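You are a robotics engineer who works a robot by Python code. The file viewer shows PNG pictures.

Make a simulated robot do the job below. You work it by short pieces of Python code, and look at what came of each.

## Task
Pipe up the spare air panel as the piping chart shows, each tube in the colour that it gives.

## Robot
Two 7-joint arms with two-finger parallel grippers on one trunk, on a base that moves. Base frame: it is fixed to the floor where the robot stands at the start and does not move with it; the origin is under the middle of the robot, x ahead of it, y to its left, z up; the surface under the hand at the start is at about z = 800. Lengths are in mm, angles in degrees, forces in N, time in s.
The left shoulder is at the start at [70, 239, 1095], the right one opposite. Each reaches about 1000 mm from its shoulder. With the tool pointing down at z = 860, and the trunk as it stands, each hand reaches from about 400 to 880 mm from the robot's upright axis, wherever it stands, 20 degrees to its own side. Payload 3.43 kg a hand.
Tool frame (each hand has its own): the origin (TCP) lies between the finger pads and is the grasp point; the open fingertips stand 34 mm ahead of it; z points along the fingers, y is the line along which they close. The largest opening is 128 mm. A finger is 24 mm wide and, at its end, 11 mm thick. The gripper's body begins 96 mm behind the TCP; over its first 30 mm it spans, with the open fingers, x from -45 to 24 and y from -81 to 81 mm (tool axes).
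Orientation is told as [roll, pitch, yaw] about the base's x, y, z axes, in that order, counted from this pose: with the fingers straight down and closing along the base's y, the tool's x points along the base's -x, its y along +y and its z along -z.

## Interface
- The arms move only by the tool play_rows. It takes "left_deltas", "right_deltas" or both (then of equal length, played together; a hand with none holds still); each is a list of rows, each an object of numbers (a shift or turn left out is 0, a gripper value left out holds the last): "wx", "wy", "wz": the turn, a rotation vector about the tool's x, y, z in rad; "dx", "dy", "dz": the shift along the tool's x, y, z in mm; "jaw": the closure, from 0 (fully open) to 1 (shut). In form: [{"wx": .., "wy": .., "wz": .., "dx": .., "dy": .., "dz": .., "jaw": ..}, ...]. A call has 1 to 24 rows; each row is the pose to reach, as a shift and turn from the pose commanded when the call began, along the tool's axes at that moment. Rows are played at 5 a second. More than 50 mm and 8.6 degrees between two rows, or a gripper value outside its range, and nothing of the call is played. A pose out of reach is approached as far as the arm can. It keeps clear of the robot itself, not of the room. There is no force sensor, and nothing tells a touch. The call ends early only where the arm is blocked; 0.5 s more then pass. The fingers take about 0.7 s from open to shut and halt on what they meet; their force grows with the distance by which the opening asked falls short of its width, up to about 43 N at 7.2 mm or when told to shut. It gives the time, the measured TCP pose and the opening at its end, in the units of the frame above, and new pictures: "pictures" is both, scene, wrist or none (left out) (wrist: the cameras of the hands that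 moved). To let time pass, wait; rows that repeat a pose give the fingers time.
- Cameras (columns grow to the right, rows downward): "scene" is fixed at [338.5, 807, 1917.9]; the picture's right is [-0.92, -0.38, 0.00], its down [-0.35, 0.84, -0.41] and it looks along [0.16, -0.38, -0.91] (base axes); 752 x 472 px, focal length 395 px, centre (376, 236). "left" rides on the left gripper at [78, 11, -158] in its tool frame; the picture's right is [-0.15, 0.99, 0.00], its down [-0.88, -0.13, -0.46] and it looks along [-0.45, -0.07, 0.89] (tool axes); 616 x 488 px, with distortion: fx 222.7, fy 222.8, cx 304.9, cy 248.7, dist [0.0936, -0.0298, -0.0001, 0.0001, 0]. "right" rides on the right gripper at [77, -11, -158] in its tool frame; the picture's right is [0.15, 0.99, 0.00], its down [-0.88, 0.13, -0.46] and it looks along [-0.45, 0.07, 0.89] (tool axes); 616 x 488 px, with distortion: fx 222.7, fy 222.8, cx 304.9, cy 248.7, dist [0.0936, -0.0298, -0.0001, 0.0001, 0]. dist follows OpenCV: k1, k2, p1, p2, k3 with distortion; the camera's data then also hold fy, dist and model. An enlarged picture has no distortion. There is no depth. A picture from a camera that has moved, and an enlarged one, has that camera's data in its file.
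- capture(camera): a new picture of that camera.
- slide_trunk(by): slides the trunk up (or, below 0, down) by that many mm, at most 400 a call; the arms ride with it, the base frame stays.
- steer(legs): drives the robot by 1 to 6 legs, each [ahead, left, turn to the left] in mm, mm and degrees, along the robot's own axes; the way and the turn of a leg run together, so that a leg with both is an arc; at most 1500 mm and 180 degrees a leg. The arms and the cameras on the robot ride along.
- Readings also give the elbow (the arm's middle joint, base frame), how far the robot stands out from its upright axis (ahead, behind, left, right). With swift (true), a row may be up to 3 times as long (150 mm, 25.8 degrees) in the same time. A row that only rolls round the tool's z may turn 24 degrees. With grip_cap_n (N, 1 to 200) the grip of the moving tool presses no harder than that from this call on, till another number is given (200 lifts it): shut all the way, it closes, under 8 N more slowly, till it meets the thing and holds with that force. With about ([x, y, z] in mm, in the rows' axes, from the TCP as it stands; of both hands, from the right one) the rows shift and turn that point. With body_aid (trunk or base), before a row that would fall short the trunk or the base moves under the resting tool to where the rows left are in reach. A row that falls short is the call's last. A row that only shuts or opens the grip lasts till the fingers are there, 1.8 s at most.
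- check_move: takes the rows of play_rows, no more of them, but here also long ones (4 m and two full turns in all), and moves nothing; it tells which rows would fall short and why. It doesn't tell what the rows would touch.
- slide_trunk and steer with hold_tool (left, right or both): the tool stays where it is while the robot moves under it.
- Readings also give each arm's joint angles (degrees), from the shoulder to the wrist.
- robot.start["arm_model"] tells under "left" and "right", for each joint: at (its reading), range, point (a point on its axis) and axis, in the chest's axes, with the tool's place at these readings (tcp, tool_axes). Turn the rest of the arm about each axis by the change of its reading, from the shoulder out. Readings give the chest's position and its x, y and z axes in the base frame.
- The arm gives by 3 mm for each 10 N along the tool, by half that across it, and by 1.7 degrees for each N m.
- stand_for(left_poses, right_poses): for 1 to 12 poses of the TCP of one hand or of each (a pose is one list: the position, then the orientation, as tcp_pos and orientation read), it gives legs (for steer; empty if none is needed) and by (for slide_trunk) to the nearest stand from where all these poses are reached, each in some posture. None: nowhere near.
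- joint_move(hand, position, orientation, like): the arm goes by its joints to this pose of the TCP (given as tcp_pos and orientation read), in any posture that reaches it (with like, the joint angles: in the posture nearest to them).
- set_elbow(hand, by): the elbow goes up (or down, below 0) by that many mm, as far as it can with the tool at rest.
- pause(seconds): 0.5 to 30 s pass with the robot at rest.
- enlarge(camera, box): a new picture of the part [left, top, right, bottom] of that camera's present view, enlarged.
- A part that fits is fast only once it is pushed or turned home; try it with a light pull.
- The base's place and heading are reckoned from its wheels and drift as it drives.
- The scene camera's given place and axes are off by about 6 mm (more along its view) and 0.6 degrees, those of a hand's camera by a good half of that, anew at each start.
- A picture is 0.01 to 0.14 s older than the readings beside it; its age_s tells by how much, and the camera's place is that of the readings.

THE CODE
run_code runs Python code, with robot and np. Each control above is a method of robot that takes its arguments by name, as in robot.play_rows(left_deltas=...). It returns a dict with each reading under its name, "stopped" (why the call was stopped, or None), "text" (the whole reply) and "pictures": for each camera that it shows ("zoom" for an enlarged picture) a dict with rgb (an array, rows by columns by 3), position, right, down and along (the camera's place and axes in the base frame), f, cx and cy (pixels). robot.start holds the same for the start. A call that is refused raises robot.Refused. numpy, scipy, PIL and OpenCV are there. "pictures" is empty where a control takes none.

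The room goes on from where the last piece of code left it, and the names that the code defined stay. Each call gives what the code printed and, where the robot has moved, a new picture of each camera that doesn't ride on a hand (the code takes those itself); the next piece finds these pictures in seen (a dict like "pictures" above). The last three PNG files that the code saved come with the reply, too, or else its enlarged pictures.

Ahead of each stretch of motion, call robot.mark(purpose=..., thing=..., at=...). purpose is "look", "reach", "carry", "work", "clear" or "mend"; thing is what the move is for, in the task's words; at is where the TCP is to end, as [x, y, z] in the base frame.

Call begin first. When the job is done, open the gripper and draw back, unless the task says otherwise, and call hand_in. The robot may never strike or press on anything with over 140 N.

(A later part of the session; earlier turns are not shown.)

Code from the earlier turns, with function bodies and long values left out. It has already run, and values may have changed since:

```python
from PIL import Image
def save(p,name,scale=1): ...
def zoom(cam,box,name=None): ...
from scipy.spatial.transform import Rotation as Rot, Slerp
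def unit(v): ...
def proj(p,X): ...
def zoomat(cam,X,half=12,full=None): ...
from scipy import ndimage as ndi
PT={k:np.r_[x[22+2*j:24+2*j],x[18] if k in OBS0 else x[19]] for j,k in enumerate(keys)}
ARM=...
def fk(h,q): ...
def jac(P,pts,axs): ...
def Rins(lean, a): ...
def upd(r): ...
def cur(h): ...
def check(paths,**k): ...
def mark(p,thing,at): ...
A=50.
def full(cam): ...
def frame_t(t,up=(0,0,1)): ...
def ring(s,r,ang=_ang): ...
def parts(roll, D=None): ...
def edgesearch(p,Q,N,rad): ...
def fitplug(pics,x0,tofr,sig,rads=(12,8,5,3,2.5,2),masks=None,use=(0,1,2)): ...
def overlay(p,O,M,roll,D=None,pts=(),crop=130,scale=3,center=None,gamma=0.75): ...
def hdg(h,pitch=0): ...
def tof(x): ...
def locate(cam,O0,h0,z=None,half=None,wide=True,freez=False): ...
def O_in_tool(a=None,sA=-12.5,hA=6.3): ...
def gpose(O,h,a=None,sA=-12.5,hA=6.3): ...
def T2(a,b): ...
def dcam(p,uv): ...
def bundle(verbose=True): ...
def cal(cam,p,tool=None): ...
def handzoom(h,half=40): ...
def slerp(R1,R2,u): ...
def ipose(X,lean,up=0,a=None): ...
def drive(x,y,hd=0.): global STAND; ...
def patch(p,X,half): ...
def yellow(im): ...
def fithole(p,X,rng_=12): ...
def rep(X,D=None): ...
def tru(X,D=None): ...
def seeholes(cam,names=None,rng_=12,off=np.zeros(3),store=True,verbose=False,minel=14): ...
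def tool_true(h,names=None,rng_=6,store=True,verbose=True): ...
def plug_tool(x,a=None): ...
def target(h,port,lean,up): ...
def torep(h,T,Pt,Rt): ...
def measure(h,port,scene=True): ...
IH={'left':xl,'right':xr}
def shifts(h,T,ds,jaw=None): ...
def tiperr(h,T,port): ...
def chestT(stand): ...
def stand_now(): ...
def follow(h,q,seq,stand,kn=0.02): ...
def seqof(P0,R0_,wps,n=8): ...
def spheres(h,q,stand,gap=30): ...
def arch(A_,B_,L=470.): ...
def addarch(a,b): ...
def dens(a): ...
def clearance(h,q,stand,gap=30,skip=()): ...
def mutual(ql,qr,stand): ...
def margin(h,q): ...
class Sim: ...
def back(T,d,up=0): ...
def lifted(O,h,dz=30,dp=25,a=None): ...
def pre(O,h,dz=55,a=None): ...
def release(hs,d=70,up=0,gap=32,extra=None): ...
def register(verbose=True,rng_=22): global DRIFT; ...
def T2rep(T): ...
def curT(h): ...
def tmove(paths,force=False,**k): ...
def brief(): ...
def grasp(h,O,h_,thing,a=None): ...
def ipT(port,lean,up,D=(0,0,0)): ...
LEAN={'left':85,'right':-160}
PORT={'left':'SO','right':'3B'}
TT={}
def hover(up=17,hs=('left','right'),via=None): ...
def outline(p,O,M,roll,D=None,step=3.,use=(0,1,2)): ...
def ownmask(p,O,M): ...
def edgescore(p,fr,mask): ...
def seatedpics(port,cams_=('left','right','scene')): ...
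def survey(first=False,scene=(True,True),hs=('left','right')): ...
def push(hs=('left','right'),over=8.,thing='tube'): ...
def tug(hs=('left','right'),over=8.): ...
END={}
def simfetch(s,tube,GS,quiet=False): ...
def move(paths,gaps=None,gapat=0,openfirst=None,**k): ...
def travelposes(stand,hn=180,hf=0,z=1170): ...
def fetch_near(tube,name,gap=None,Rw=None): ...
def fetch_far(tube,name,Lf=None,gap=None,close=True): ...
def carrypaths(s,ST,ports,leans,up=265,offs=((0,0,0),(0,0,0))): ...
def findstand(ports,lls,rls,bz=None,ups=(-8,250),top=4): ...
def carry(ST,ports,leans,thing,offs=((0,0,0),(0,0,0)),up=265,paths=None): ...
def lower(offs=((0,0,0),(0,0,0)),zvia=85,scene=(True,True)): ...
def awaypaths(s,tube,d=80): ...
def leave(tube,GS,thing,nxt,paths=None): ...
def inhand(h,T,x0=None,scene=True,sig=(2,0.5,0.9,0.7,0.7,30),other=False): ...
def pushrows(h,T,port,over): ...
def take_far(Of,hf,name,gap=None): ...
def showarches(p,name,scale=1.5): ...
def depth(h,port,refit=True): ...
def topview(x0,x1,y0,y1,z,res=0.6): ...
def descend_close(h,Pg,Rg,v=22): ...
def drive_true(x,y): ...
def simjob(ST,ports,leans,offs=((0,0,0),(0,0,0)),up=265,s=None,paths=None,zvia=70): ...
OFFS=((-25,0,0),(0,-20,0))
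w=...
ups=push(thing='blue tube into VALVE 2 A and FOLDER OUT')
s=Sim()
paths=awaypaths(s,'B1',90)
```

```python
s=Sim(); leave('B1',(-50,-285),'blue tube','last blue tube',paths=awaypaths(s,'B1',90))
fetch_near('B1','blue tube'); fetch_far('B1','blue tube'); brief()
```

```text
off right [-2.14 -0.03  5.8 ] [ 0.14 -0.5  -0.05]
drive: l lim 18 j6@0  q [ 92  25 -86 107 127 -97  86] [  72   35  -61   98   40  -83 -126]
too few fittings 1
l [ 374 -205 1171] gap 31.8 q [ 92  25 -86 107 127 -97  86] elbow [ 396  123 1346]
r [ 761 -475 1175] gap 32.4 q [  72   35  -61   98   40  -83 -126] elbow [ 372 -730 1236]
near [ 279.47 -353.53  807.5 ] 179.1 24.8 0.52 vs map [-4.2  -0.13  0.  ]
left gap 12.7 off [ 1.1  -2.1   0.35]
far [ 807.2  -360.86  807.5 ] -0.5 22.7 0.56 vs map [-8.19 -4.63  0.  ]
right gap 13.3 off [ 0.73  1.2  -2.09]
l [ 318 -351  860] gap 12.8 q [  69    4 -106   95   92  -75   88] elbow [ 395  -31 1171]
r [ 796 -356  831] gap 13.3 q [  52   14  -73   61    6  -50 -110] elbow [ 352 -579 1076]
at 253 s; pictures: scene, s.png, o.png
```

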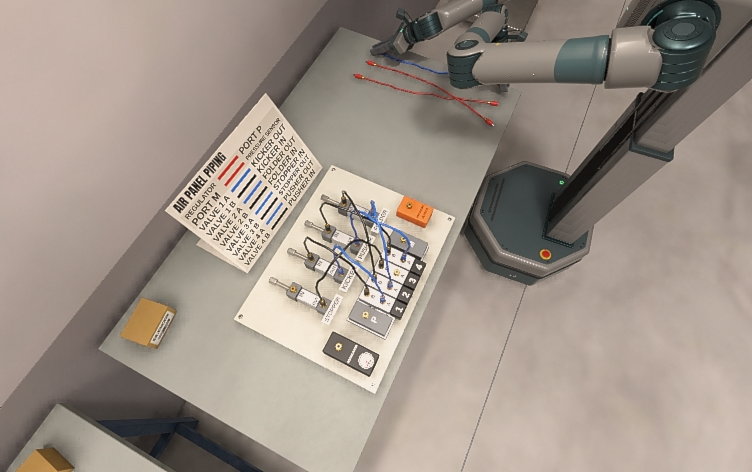

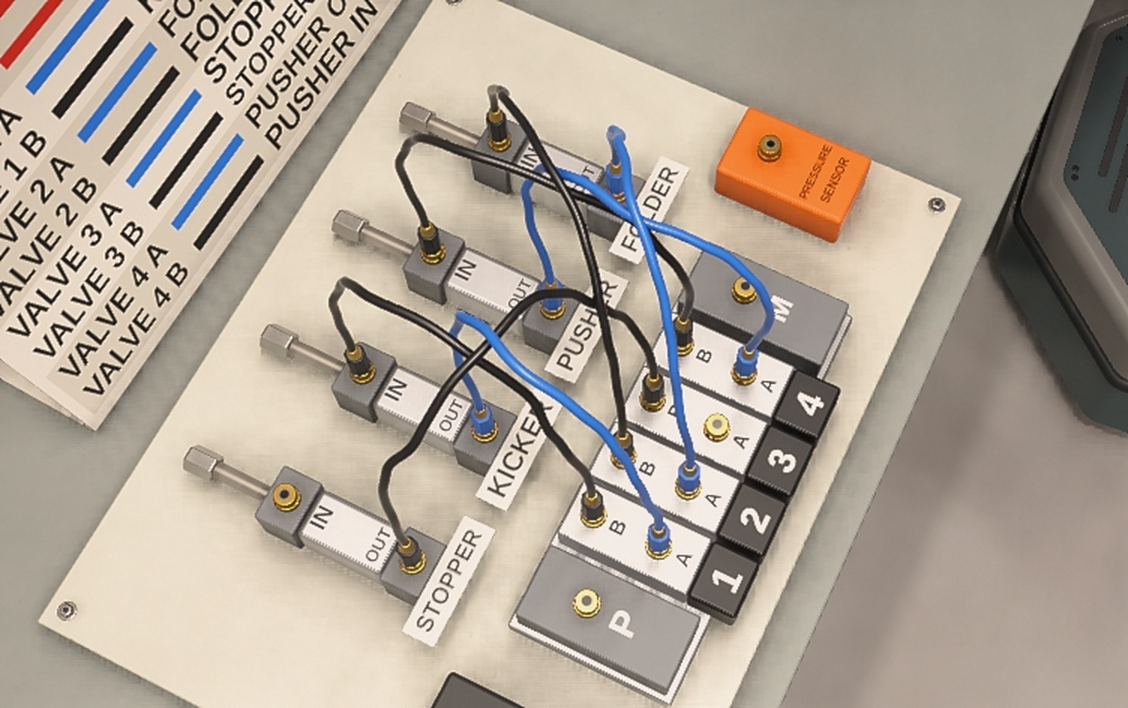

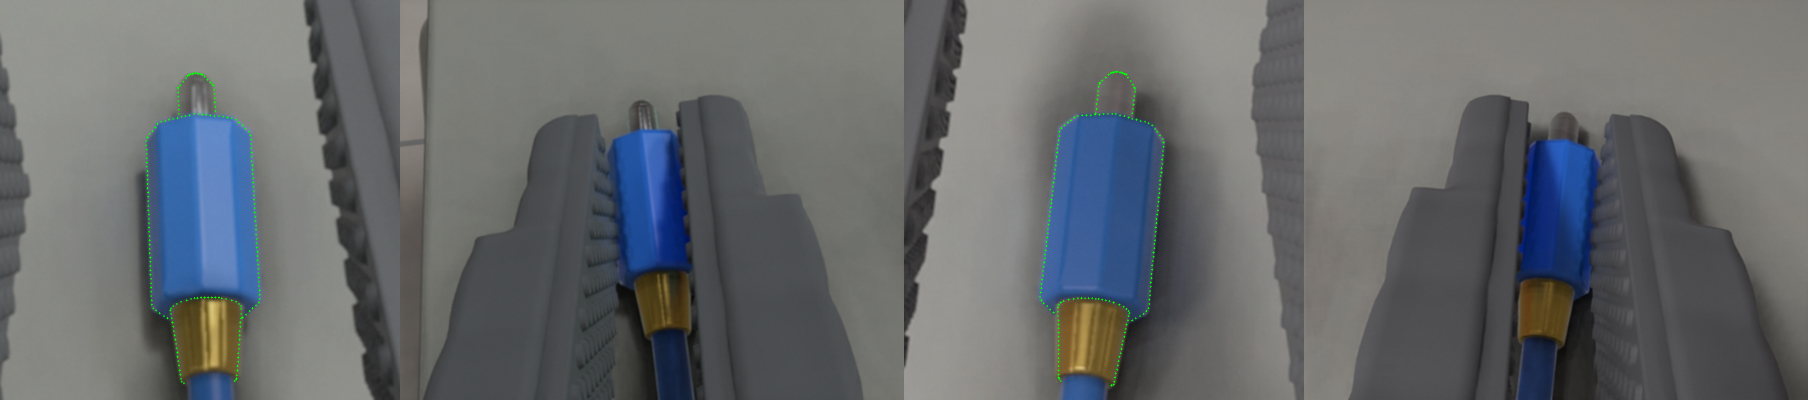

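```python
def simelbow(s,h,dz):
    q=s.q[h].copy(); p0,r0,pts,_=fk(h,q); z0=pts[3][2]
    for i in range(200):
        p,r,pts,axs=fk(h,q)
        if abs(pts[3][2]-z0)>=abs(dz): break
        J=jac(p,pts,axs); n=np.linalg.svd(J)[2][-1]; dE=(np.cross(axs[:3],pts[3]-pts[:3]).T@n[:3])[2]
        q+=np.degrees(n*np.sign(dE*dz)*0.02+np.linalg.pinv(J)@np.r_[(p0-p)/300,Rot.from_matrix(r0@r.T).as_rotvec()])
    s.q[h]=q
def swappaths(s,ST,ports,leans,offs,up):
    D=np.r_[np.array(ST)-s.stand[:2],0]; b=np.r_[s.stand[:2],0]
    Lc=ipT(ports[0],leans[0],up,D-np.array(offs[0])); Rc=ipT(ports[1],leans[1],up,D-np.array(offs[1]))
    Lm=(b+[540,150,1060],Rins(145,A+30)); Rm=(b+[740,-70,1080],Rins(-80,A+25))
    L1=(s.T['left'][0]+[30,10,70],s.T['left'][1]); R1=(s.T['right'][0]+[-20,0,80],s.T['right'][1])
    return {'left':[L1,Lm,Lc],'right':[R1,Rm,Rc]}
OFFS=((-25,65,0),(-75,35,0))
for de in(0,110):
  for ST,leans in(((-185,420),(118,-179)),((-185,460),(118,-179)),((-165,440),(112,-179))):
    print(de,ST,leans); s=Sim()
    if de: simelbow(s,'right',de)
    s.move(swappaths(s,ST,('SI','3A'),leans,OFFS,200),'carry'); s.go(*ST)
    s.move({'left':[ipT('SI',leans[0],55,-np.array(OFFS[0])),ipT('SI',leans[0],40,[12,-30,0]),ipT('SI',leans[0],17),ipT('SI',leans[0],0)],'right':[ipT('3A',leans[1],55,-np.array(OFFS[1])),ipT('3A',leans[1],35,[42,0,0]),ipT('3A',leans[1],17),ipT('3A',leans[1],0)]},'down')
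```

```text
0 (-185, 420) (118, -179)
carry: r lim 0 j6@22 | b  37 wrist/fore@0 | r SHORT -45 @23  q [ 79  40 -78  62 110 -62 -50] [  64    2  -78  126   30 -115   96]
drive: l 1B-KI 15 finger@10 | l 4B-PI 36 finger@8 | r lim 0 j6@0  q [ 79  40 -78  62 110 -62 -50] [  64    2  -78  126   30 -115   96]
down: l 3B-SO 26 body@31 | r 4A-PO 10 finger@31 | r 2A-FO 13 finger@31 | r lim 0 j6@0 | r SHORT -13 @0  q [ 62  22 -65  37 101 -57 -66] [  66   12 -105  108   22  -90  106]
0 (-185, 460) (118, -179)
carry: r lim 0 j6@22 | b  37 wrist/fore@0 | r SHORT -44 @23  q [ 79  38 -79  65 108 -60 -45] [  65    8  -78  132   32 -115   96]
drive: l 1B-KI 16 finger@10 | l 4B-PI 39 finger@8 | r lim 0 j6@0  q [ 79  38 -79  65 108 -60 -45] [  65    8  -78  132   32 -115   96]
down: l 3B-SO 26 body@31 | r 4A-PO 10 finger@31 | r 2A-FO 13 finger@31 | r lim 0 j6@0 | r SHORT -11 @0  q [ 63  21 -67  40  99 -54 -61] [  65   18 -104  112   20  -89  104]
0 (-165, 440) (112, -179)
carry: r lim 0 j6@22 | b  37 wrist/fore@0 | r SHORT -44 @23  q [ 79  40 -78  64 112 -65 -54] [  69    4  -82  131   36 -115  105]
drive: l 1B-KI 12 finger@10 | l 4B-PI 31 finger@8 | r lim 0 j6@0  q [ 79  40 -78  64 112 -65 -54] [  69    4  -82  131   36 -115  105]
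down: l 3B-SO 36 body@31 | r 4A-PO 10 finger@31 | r 2A-FO 13 finger@31 | r lim 0 j6@0 | r SHORT -7 @0  q [ 62  23 -65  40 102 -59 -69] [  66   14 -107  113   21  -92  108]
110 (-185, 420) (118, -179)
carry: r lim 0 j6@23 | b  37 wrist/fore@6  q [ 79  40 -78  62 110 -62 -50] [  77    4  -89  126   42 -115  111]
drive: l 1B-KI 15 finger@10 | l 4B-PI 36 finger@8 | r lim 0 j6@0  q [ 79  40 -78  62 110 -62 -50] [  77    4  -89  126   42 -115  111]
down: l 3B-SO 26 body@31 | r 4A-PO 10 finger@31 | r 2A-FO 13 finger@31 | r lim 3 j6@0  q [ 62  22 -65  37 101 -57 -66] [  66   12 -106  108   22  -89  106]
110 (-185, 460) (118, -179)
carry: r lim 0 j6@23 | b  37 wrist/fore@6 | r SHORT -3 @23  q [ 79  38 -79  65 108 -60 -45] [  77    9  -89  131   42 -115  110]
drive: l 1B-KI 16 finger@10 | l 4B-PI 39 finger@8 | r lim 0 j6@0  q [ 79  38 -79  65 108 -60 -45] [  77    9  -89  131   42 -115  110]
down: l 3B-SO 26 body@31 | r 4A-PO 10 finger@31 | r 2A-FO 13 finger@31 | r lim 3 j6@0  q [ 63  21 -67  40  99 -54 -61] [  65   18 -105  112   21  -89  105]
110 (-165, 440) (112, -179)
carry: r lim 0 j6@23 | b  37 wrist/fore@6 | r SHORT -6 @23  q [ 79  40 -78  64 112 -65 -54] [  79    5  -92  131   45 -115  116]
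drive: l 1B-KI 12 finger@10 | l 4B-PI 31 finger@8 | r lim 0 j6@0  q [ 79  40 -78  64 112 -65 -54] [  79    5  -92  131   45 -115  116]
down: l 3B-SO 36 body@31 | r 4A-PO 10 finger@31 | r 2A-FO 13 finger@31 | r lim 3 j6@0  q [ 62  23 -65  40 102 -59 -69] [  66   14 -107  113   21  -91  109]
at 253 s; pictures: none, as the robot has not moved
```

```python
def plugpose(X,R): return np.array(X,float)-R@O_in_tool(),R
def paths3A(s,ST,ll):
    D=np.r_[np.array(ST)-s.stand[:2],0]; b=np.r_[s.stand[:2],0]
    Lc=ipT('SI',ll,265,D-np.array([-25,55,0])); Rc=plugpose(PT['3A']+[-55,25,255]-D,Rins(-145,A+22))
    Lm=(b+[540,150,1070],Rins(145,A+30)); Rm=(b+[740,-70,1090],Rins(-75,A+30))
    L1=(s.T['left'][0]+[30,10,70],s.T['left'][1]); R1=(s.T['right'][0]+[-20,0,80],s.T['right'][1])
    return {'left':[L1,Lm,Lc],'right':[R1,Rm,Rc]}
def down3A(ll,rl):
    return {'left':[ipT('SI',ll,70,[25,-65,0]),ipT('SI',ll,40,[10,-30,0]),ipT('SI',ll,17)],'right':[plugpose(PT['3A']+[-72,35,65],Rins(-168,A+6)),ipT('3A',rl,35,[42,0,0]),ipT('3A',rl,17)]}
for de in(0,90):
  for ST,leans in(((-185,420),(118,-179)),((-190,450),(120,-179))):
    print(de,ST,leans); s=Sim()
    if de: simelbow(s,'right',de)
    s.move(paths3A(s,ST,leans[0]),'carry'); s.go(*ST); s.move(down3A(*leans),'down')
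```

```text
0 (-185, 420) (118, -179)
carry: r lim 6 j6@16 | b  37 wrist/fore@0  q [ 84  40 -77  63 110 -67 -45] [  76   12  -66  115   69 -107   59]
drive: r lim 8 j6@0  q [ 84  40 -77  63 110 -67 -45] [  76   12  -66  115   69 -107   59]
down: l 3B-SO 28 body@23 | r 4A-PO 11 finger@23 | r 2A-FO 13 finger@23 | r lim 12 j6@0  q [ 64  24 -68  41 102 -56 -64] [  66   12 -103  109   23  -92  104]
0 (-190, 450) (120, -179)
carry: r lim 6 j6@16 | b  37 wrist/fore@0  q [ 85  38 -78  66 107 -64 -39] [  75   16  -65  117   70 -106   58]
drive: r lim 9 j6@0  q [ 85  38 -78  66 107 -64 -39] [  75   16  -65  117   70 -106   58]
down: l 3B-SO 24 body@23 | r 4A-PO 11 finger@23 | r 2A-FO 13 finger@23 | r lim 12 j6@0  q [ 64  23 -70  43 100 -53 -57] [  64   17 -101  112   21  -91  101]
90 (-185, 420) (118, -179)
carry: b  38 wrist/fore@6  q [ 84  40 -77  63 110 -67 -45] [ 87  15 -79 115  75 -93  64]
drive:   q [ 84  40 -77  63 110 -67 -45] [ 87  15 -79 115  75 -93  64]
down: l 3B-SO 28 body@23 | r 4A-PO 11 finger@23 | r 2A-FO 13 finger@23 | r lim 19 j6@14  q [ 64  24 -68  41 102 -56 -64] [  68   12 -105  109   24  -91  106]
90 (-190, 450) (120, -179)
carry: b  38 wrist/fore@6  q [ 85  38 -78  66 107 -64 -39] [ 86  20 -78 117  76 -93  62]
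drive:   q [ 85  38 -78  66 107 -64 -39] [ 86  20 -78 117  76 -93  62]
down: l 3B-SO 24 body@23 | r 4A-PO 11 finger@23 | r 2A-FO 13 finger@23 | r lim 19 j6@14  q [ 64  23 -70  43 100 -53 -57] [  67   16 -103  112   23  -90  104]
at 253 s; pictures: none, as the robot has not moved
```

```python
mark('carry','blue tube to VALVE 3 A and STOPPER IN',ipT('3A',-179,17)[0])
r=upd(robot.set_elbow(hand='right',by=90)); brief()
ST=(-185,430); s=Sim(); paths=paths3A(s,ST,118); w=s.move(paths,'carry'); w2=s.go(*ST)
assert w['right','lim'][0]>10 and w['both',''][0]>10
carry(ST,('SI','3A'),(118,-179),'blue tube to VALVE 3 A and STOPPER IN',paths=paths)
```

```text
l [ 318 -351  860] gap 12.8 q [  69    4 -106   95   92  -75   88] elbow [ 400  -25 1171]
r [ 796 -356  831] gap 13.3 q [  68   14 -109   61   18  -45  -83] elbow [ 402 -575 1164]
carry: b  38 wrist/fore@6  q [ 84  39 -77  64 109 -66 -44] [ 87  17 -78 116  76 -93  63]
drive:   q [ 84  39 -77  64 109 -66 -44] [ 87  17 -78 116  76 -93  63]
drive:   q [ 85  40 -79  66 109 -64 -43] [ 85  17 -76 117  75 -95  63]
drift [15.05 10.88  0.23] 8 fittings, median err 0.62
l [ 613  691 1163] gap 13.0 q [ 86  40 -79  66 109 -64 -43] elbow [ 202  920 1316]
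r [ 343  476 1160] gap 13.3 q [ 85  18 -76 117  75 -95  63] elbow [ 294   95 1313]
left 3 holes; corr [ 0.62  2.51 -0.04 -0.19 -0.1   0.06] rms 0.01
left in hand [ 0.84  0.03 -0.87 -1.49 -0.62 21.09] rms 0.33
    SI tip err [-28.33  56.68] face up 266.8 tilt [-1.    1.02]
right 5 holes; corr [-0.69  1.2   0.25 -0.24 -0.04 -0.08] rms 0.018
right in hand [-1.56 -0.04 -1.28 -0.48 -0.15 24.7 ] rms 0.39
    3A tip err [-60.21  21.7 ] face up 259.41 tilt [-18.07 -12.88]
at 265 s; pictures: scene, o.png, s.png, lr.png
```

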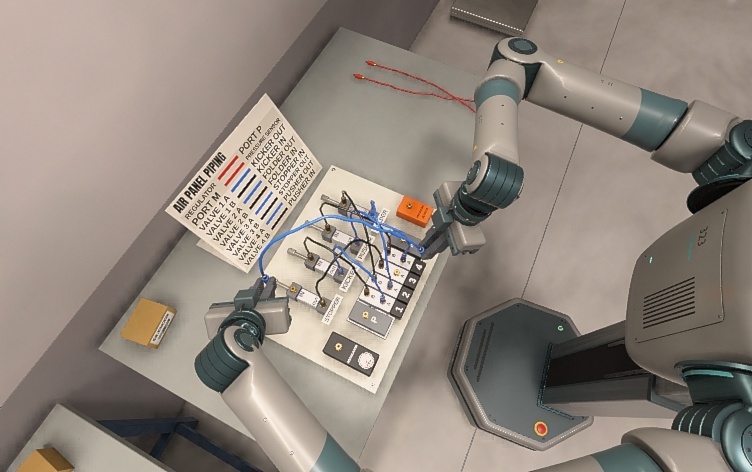

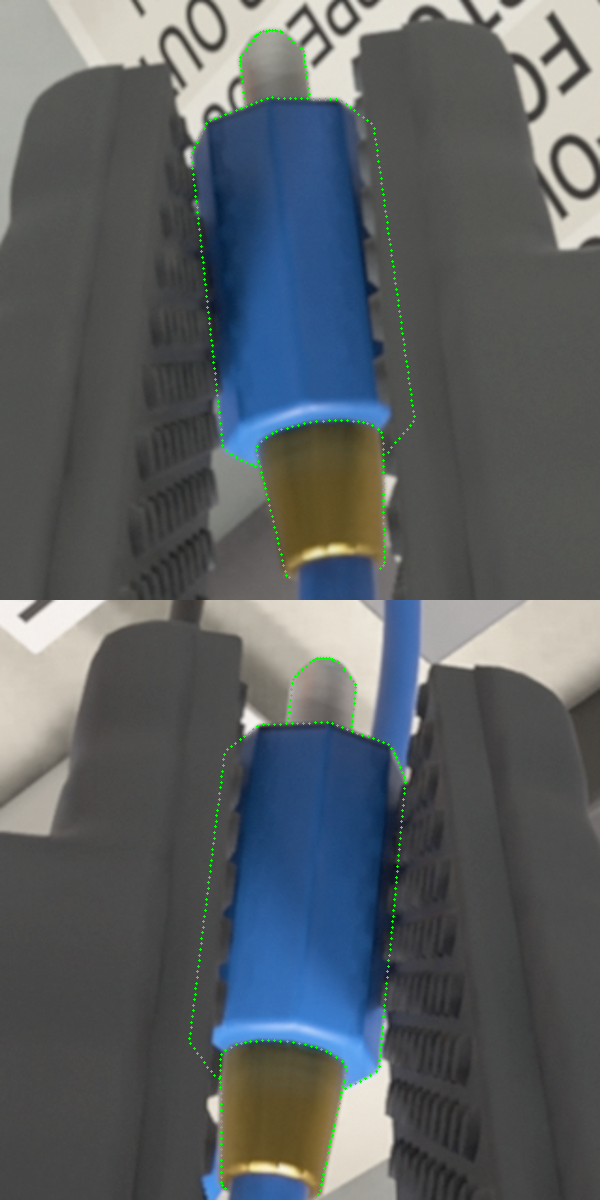

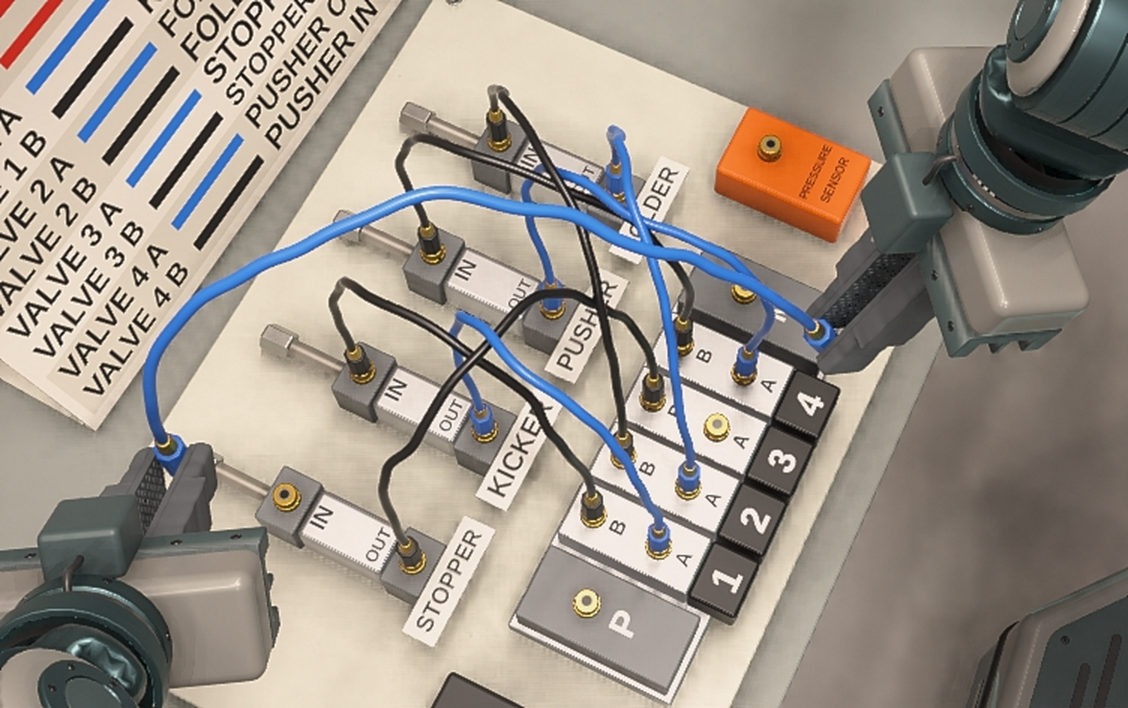

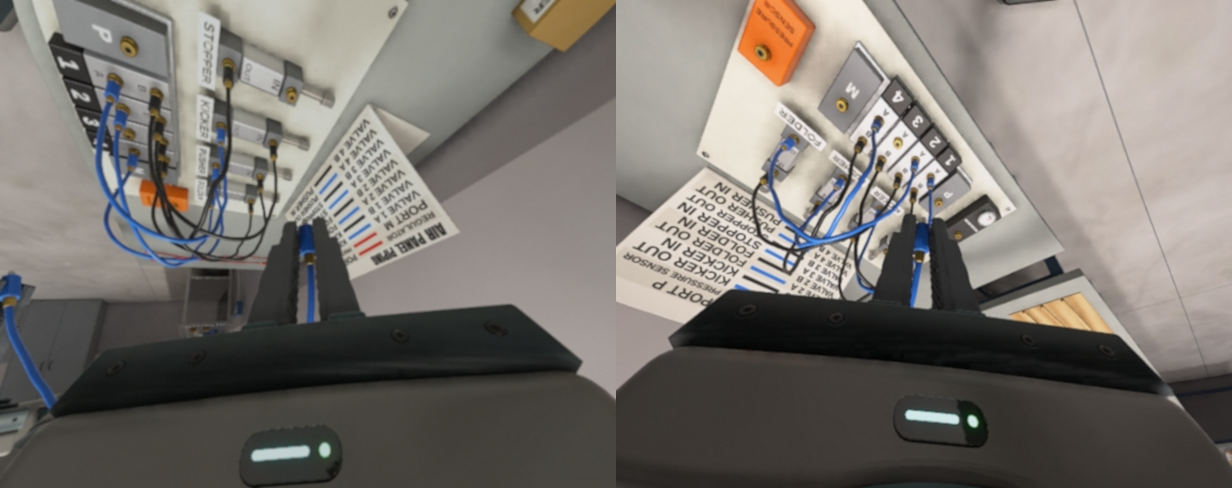

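```python
via={'left':[ipT('SI',118,55,[25,-70,0])],'right':[plugpose(PT['3A']+[-72,48,55],Rins(-168,A+6))]}
paths={h:[torep(h,TT[h],*T) for T in via[h]] for h in via}
r=check(paths)
assert 'every row' in r['text']
move(paths,v=36); brief()
save(zoom('scene',[260,180,460,340]),'s.png',1.5)
Image.fromarray(np.hstack([full('left')['rgb'],full('right')['rgb']])).resize((1848,732),Image.LANCZOS).save('lr.png')
```

```text
6 rows: every row is in reach
l [616 709 949] gap 12.9 q [ 68  34 -77  52 110 -54 -61] elbow [ 202  887 1208]
r [316 503 952] gap 13.3 q [ 64  12 -96 119  28 -97  95] elbow [ 257  137 1150]
at 267 s; pictures: scene, s.png, lr.png
```

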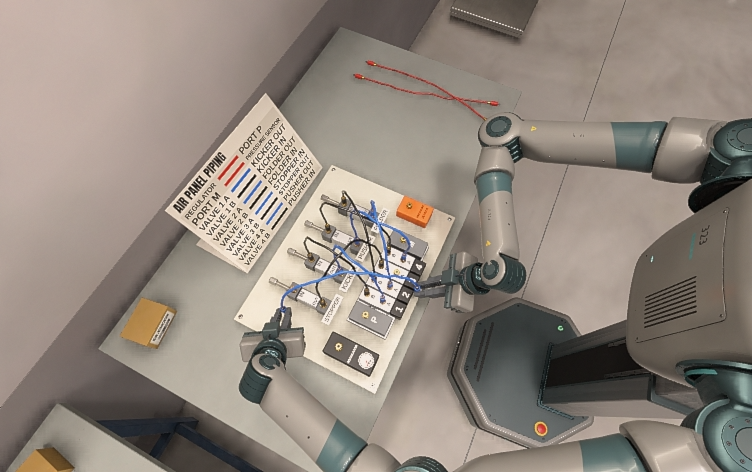

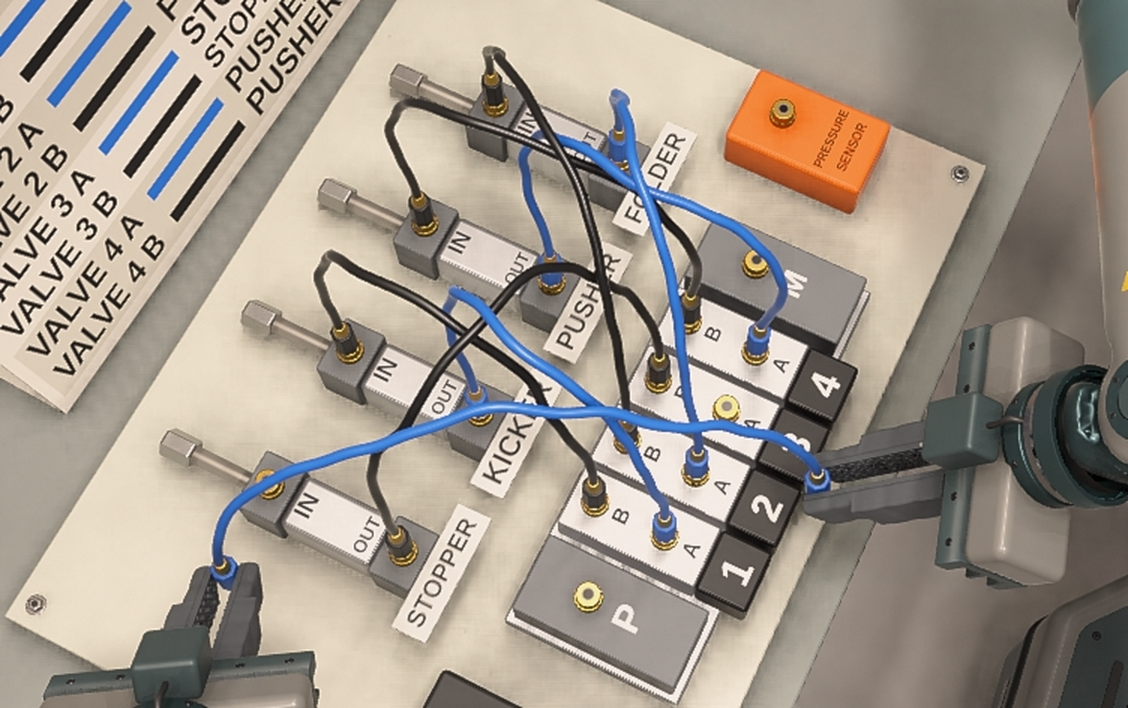

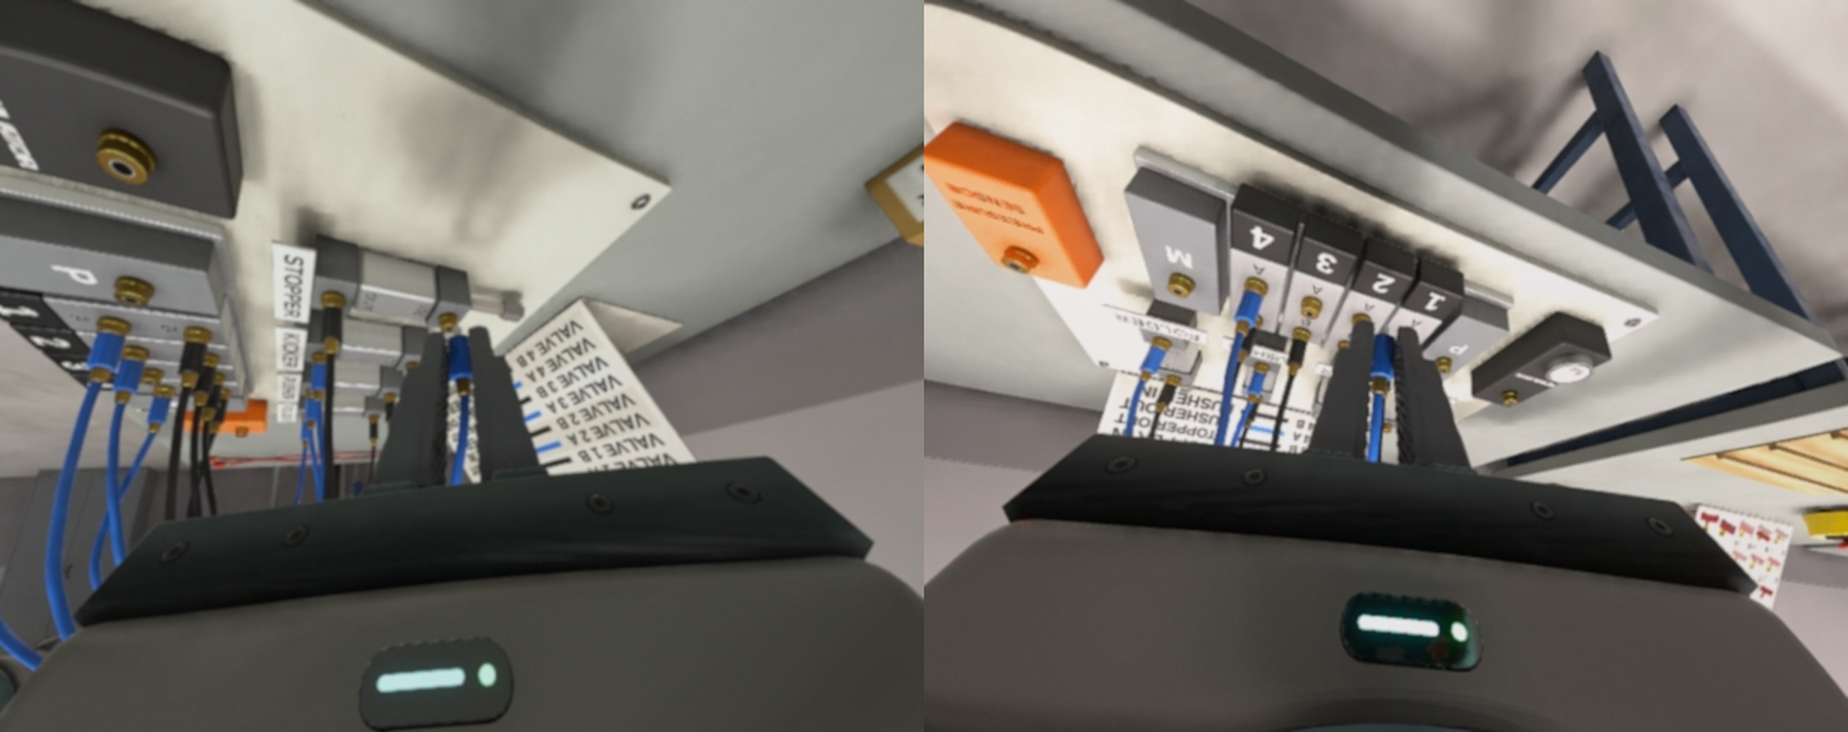

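```python
for h in ARM: TT[h]=tool_true(h,store=False)
hover(via={'left':[ipT('SI',118,32,[10,-30,0])],'right':[ipT('3A',-179,30,[42,0,0])]}); brief()
Image.fromarray(survey()).save('o.png'); save(zoom('scene',[260,180,460,340]),'s.png',1.5)
Image.fromarray(np.hstack([full('left')['rgb'],full('right')['rgb']])).resize((1848,732),Image.LANCZOS).save('lr.png')
```

```text
left 4 holes; corr [ 1.11 -1.42  0.23 -0.05 -0.01 -0.17] rms 0.016
right 5 holes; corr [ 0.78 -1.07  0.21  0.06 -0.03 -0.05] rms 0.022
l [641 639 915] gap 12.9 q [ 66  24 -75  42 109 -52 -64] elbow [ 226  819 1180]
r [383 463 911] gap 13.3 q [ 62  15 -98 111  18 -93 100] elbow [ 242  112 1135]
left 2 holes; corr [ 1.03 -2.14 -0.27  0.04 -0.08 -0.01] rms 0.001
left own only [ 1.71  0.26 -1.03 -0.55  0.19] scene score 28.8
left in hand [ 2.77  0.13  0.59 -2.22  0.12 20.88] rms 0.37
    SI tip err [ 0.46 -1.69] face up 16.98 tilt [-0.13  1.19]
right 5 holes; corr [ 1.52 -2.53 -0.33 -0.   -0.12 -0.04] rms 0.017
right own only [-2.02 -0.08 -2.05 -0.24  0.07] scene score 29.3
right in hand [-1.46 -0.03 -1.18 -0.96 -0.04 24.12] rms 0.41
    3A tip err [-0.61  0.7 ] face up 16.97 tilt [-0.44  0.26]
at 269 s; pictures: scene, o.png, s.png, lr.png
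```

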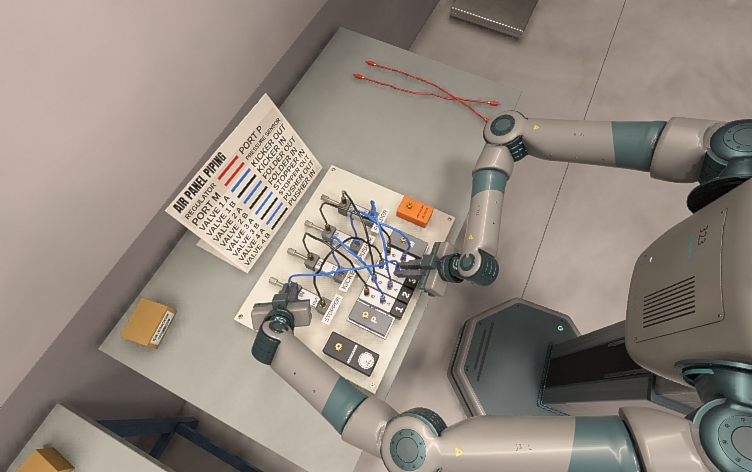

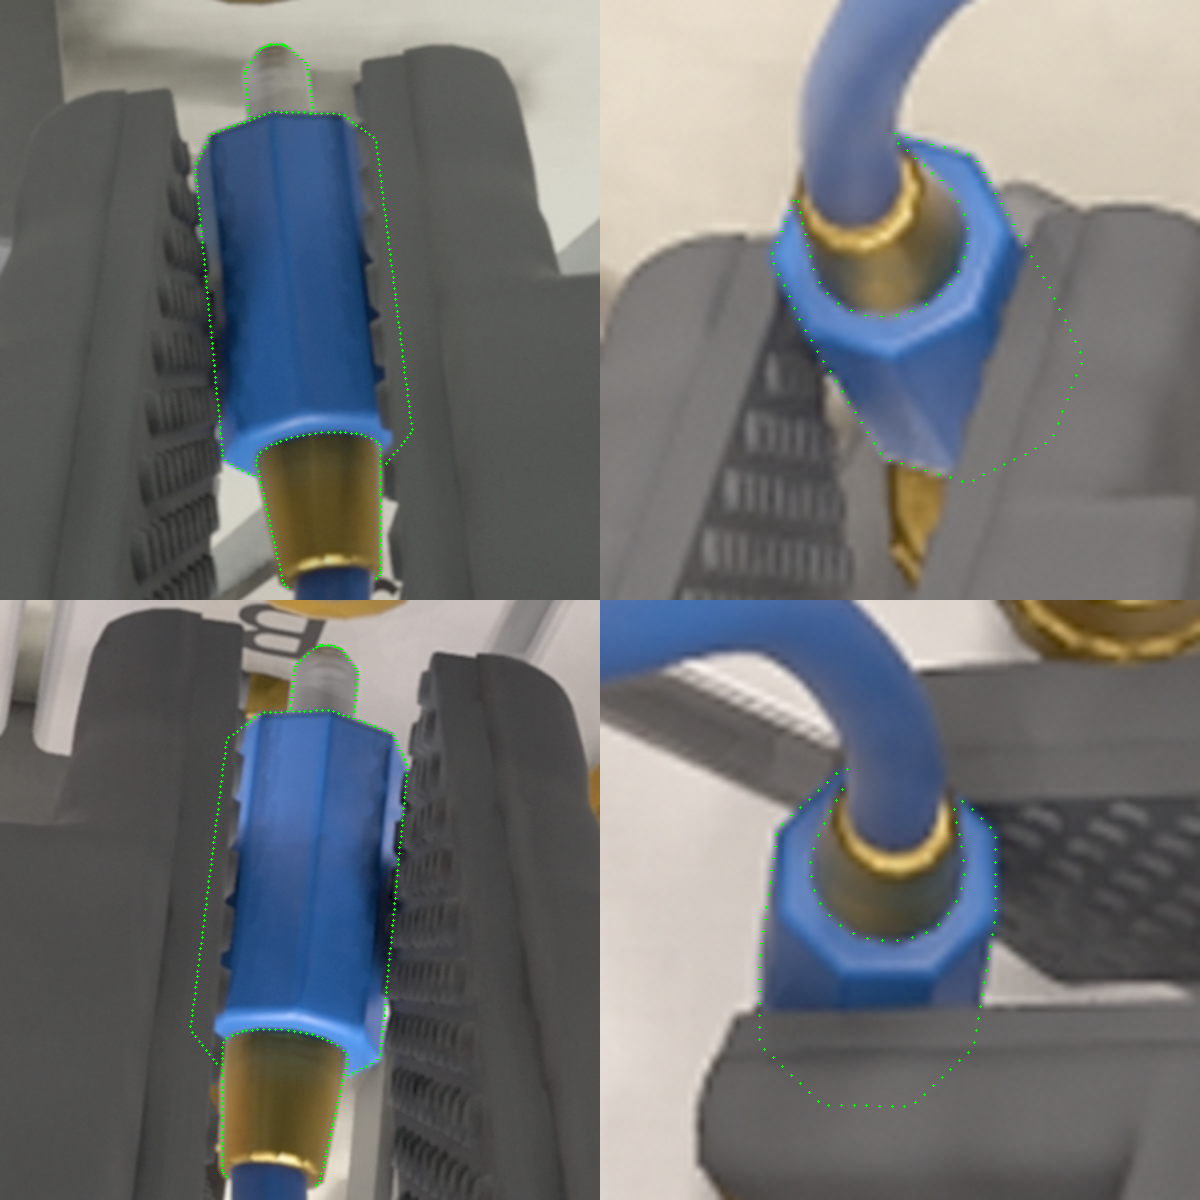

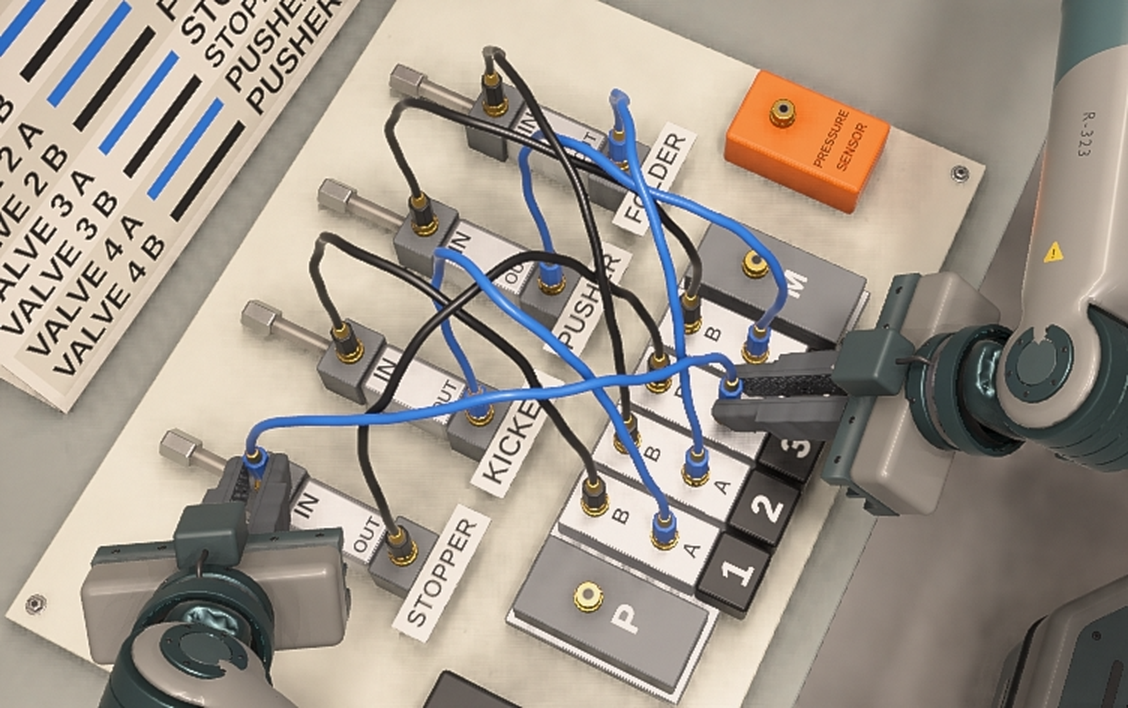

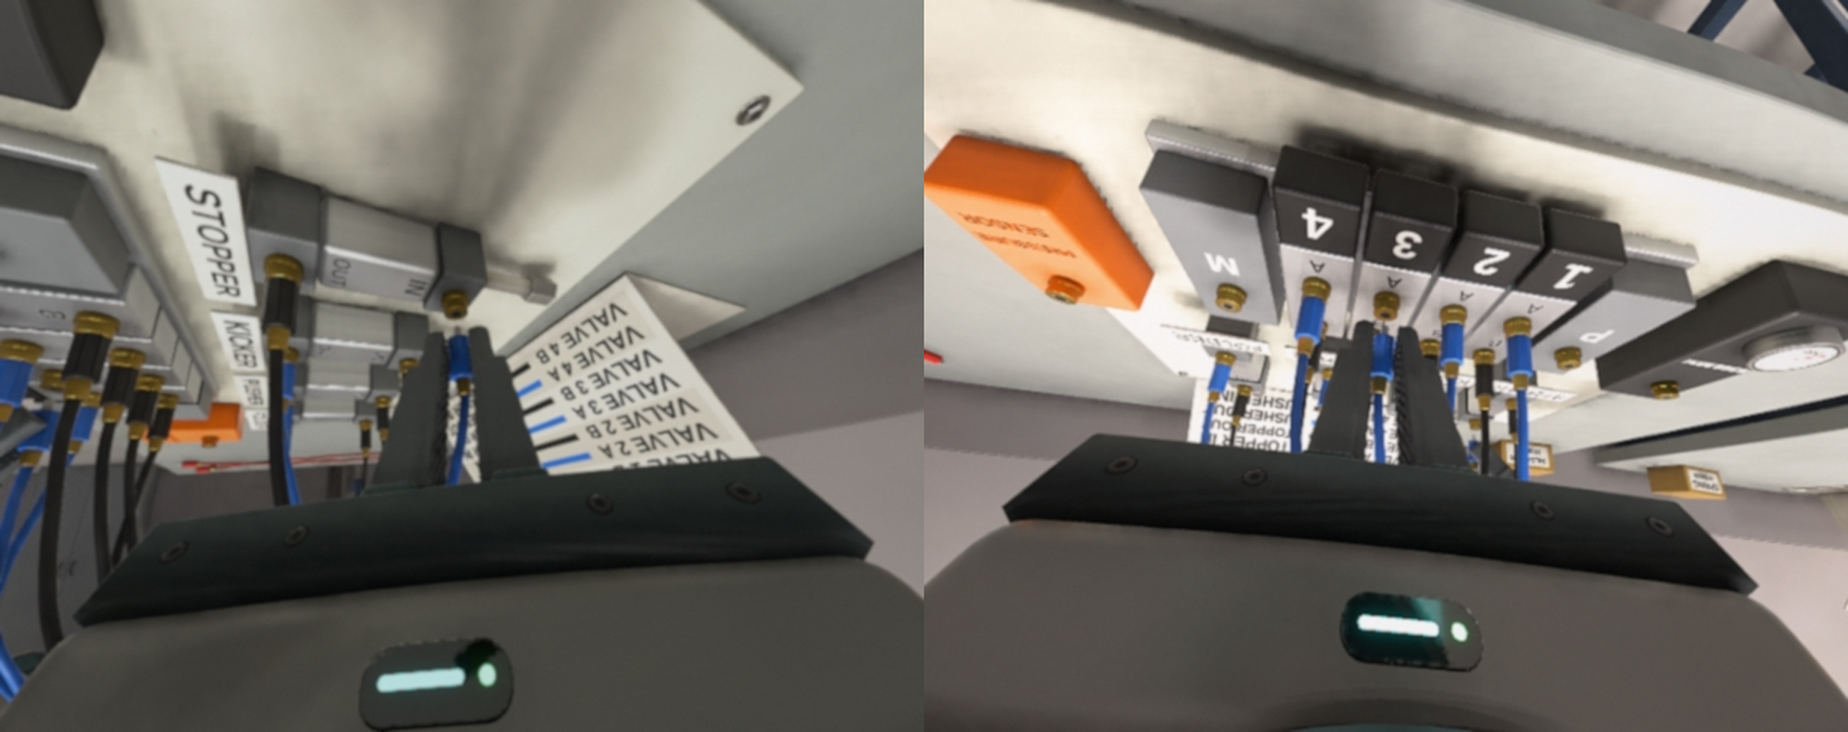

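```python
def brasslen(h):
    """visible length of the fitting along the plug's axis, in px of the standard zoom (about 79 when flush, +5.5 a mm of gap)"""
    p=handzoom(h,40); P,R=cur(h); O,M,_=plug_tool(IH[h]); a_=proj(p,P+R@O); ax=unit(proj(p,P+R@(O+10*M[:,2]))-a_); n=np.array([-ax[1],ax[0]])
    s=np.arange(-10,160,0.5); prof=[]
    for o in(-8,-4,0,4,8):
        G=a_+s[:,None]*ax+o*n-0.5; prof.append(np.stack([ndi.map_coordinates(p['rgb'][...,c_].astype(float),[G[:,1],G[:,0]],order=1) for c_ in range(3)],1))
    pr=np.mean(prof,0)+6; y=(np.minimum(pr[:,0],1.35*pr[:,1])*.5+pr[:,1]*.5-pr[:,2])/((pr[:,0]+pr[:,1])/2); m=(y>0.38)&(pr[:,1]>0.55*pr[:,0])
    lab,nl=ndi.label(ndi.binary_closing(m,iterations=8)); 
    if not nl: return None,None
    i=np.nonzero(lab==1+int(np.argmax([(lab==k).sum() for k in range(1,nl+1)])))[0]; return s[i[0]],s[i[-1]]
def depth(h,port,refit=True):
    T=tool_true(h,store=False,verbose=False); P,R=T[:2]; sl=0
    f=lambda x:(lambda o:(P+R@o[0],R@o[1],o[2],None))(plug_tool(x))
    O,M,_,_=f(IH[h]); p=cal(h,zoomat(h,O-13*M[:,2],40,cal(h,full(h),(P,R))),(P,R)); m_=ownmask(p,O,M); m0=lambda Q,I:m_(Q,I)*(I!=1)
    ds=np.arange(-4,4.1,0.2); d0=ds[int(np.argmax([edgescore(p,f(IH[h]+[d,0,0,0,0,0]),m0) for d in ds]))]
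    x,rms,sd=fitplug([p],IH[h]+[d0,0,0,0,0,0],f,(1,0.2,0.05,0.2,0.2,3),rads=(2,2),masks=[m0],use=(0,2)); sl=x[0]-IH[h][0]; IH[h]=x
    e,up=tiperr(h,T,port); b=brasslen(h); print(h,port,len(T[2]),'holes xy',e,'face up',round(up,2),'slid',round(sl,2),'brass',b)
    return T,(up if len(T[2])>=3 else (b[1]-b[0]-79)/5.5)
ups=push(thing='blue tube into VALVE 3 A and STOPPER IN'); print(ups)
```

```text
no holes
left SI 0 holes xy [-0.68  0.95] face up 0.15 slid 0.17 brass (np.float64(23.0), np.float64(98.5))
right 3A 4 holes xy [-0.05 -0.04] face up -0.27 slid -0.04 brass (np.float64(24.0), np.float64(98.5))
{'left': np.float64(-0.6363636363636364), 'right': np.float64(-0.2687209861658175)}
at 270 s; pictures: scene, hz.png
```

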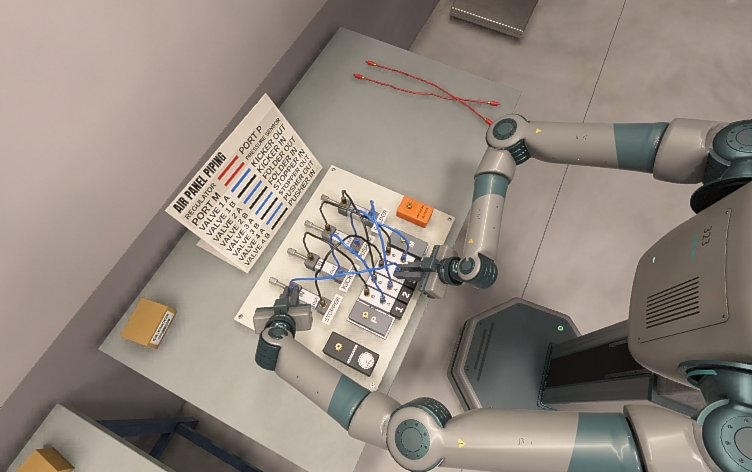

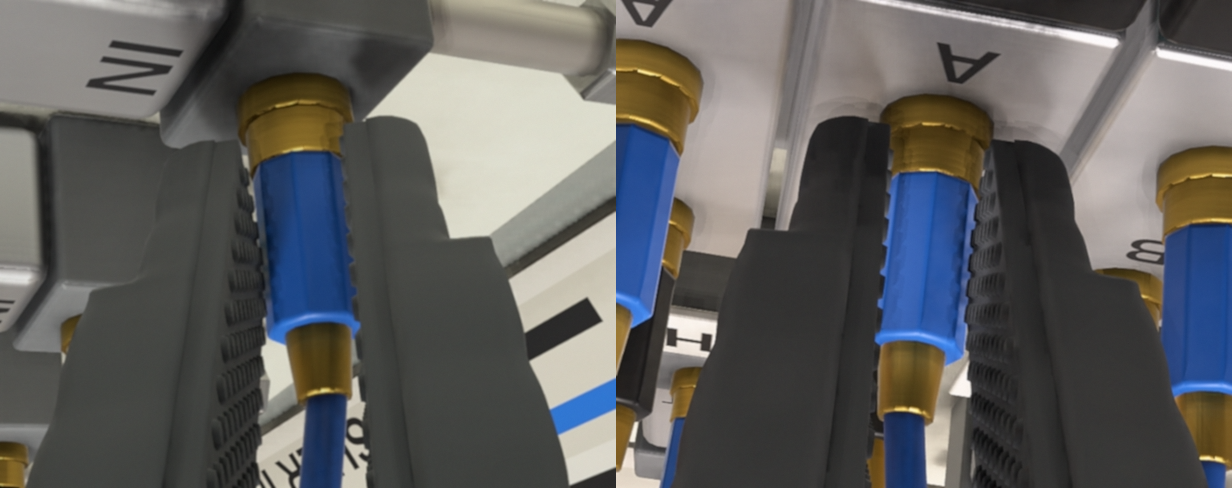

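```python
tug(); addarch('3A','SI')
for k in('R1n','R1f','R2n','R2f'):
    O,h_,i_=locate('scene',END[k][0],END[k][1]); print(k,O-END[k][0],round(h_,1),i_['g'])
def awayswap(s,tube,d=90):
    Lt,Rt=travelposes(s.stand,END[tube+'n'][1],END[tube+'f'][1],1180); b=np.r_[s.stand[:2],0]
    Lb=back(s.T['left'],d); Rb=back(s.T['right'],d)
    return {'left':[Lb,(np.r_[Lb[0][:2]+[-50,10],1170],slerp(Lb[1],Lt[1],.3)),Lt],'right':[Rb,(b+[520,-90,1150],Rins(-115,A+30)),Rt]}
s=Sim(); paths=awayswap(s,'R1'); s.move(paths,'away'); simfetch(s,'R1',(-55,-210))
print(findstand(('M','SENS'),(178,185),(-100,-110,-120)))
for ST,leans in(((-190,420),(182,-110)),((-170,440),(182,-110))):
    print(ST,leans); simjob(ST,('M','SENS'),leans,((-15,-15,0),(0,0,0)),up=200,s=s.copy())
```

```text
no holes
left SI 0 holes xy [-0.84  1.04] face up 0.15 slid 0.03 brass (np.float64(22.5), np.float64(99.0))
right 3A 4 holes xy [-0.18  0.  ] face up -0.27 slid 0.02 brass (np.float64(24.0), np.float64(99.0))
R1n [-0.14 -0.32  0.  ] 160.5 20.2
R1f [ 0.06 -0.5  -0.  ] -2.0 29.6
R2n [ 0.11 -0.04 -0.  ] 194.0 31.2
R2f [ 0.02 -0.15 -0.  ] -0.1 30.4
away: l 3B-SO 41 body@0 | l 3A-SI 14 finger@0 | l lim 15 j6@21 | r 4A-PO 16 finger@0 | r 2A-FO 15 finger@0 | r 3A-SI 10 finger@0 | r lim 13 j6@6  q [101  18 -99 104 130 -99  62] [ 102   36 -108   95   55  -61 -105]
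drive: l lim 16 j6@0  q [101  18 -99 104 130 -99  62] [ 102   36 -108   95   55  -61 -105]
to pre: l lim 18 j6@0  q [  72    0 -112   72  118  -96   48] [  83   27 -104   86   32  -59  -93]
L grasp: l lim 19 j6@2  q [  65    0 -111   67  112  -96   46] [  83   27 -104   86   32  -59  -93]
R pre:   q [  71   10 -109   98   92  -80   68] [  68   17 -101   69   19  -53  -90]
R grasp:   q [  71   10 -109   98   92  -80   68] [ 62  13 -97  57  15 -46 -92]
[(30, -220, 402, 30, 178, 49, -100), (30, -220, 362, 30, 185, 50, -100), (27, -190, 402, 27, 178, 44, -100), (27, -220, 442, 27, 178, 47, -100)]
(-190, 420) (182, -110)
carry:   q [  95    2 -106  112   52  -89  115] [ 53  50 -46 106  87 -72 -24]
drive: l 4A-PO 42 finger@13  q [  95    2 -106  112   52  -89  115] [ 53  50 -46 106  87 -72 -24]
down: l 4B-PI 36 finger@23 | l 4A-PO 22 finger@23  q [  67    5 -106   99   25  -86  106] [ 38  46 -52  93  81 -56 -40]
(-170, 440) (182, -110)
carry:   q [  96   -1 -106  112   53  -91  118] [ 51  54 -46 109  89 -70 -25]
drive: l 4A-PO 42 finger@13  q [  96   -1 -106  112   53  -91  118] [ 51  54 -46 109  89 -70 -25]
down: l 4B-PI 36 finger@23 | l 4A-PO 22 finger@23  q [  67    3 -107   99   25  -88  108] [ 36  49 -52  96  82 -54 -41]
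at 271 s; pictures: scene, 2011_zoom.png, 2013_zoom.png, 2015_zoom.png
```

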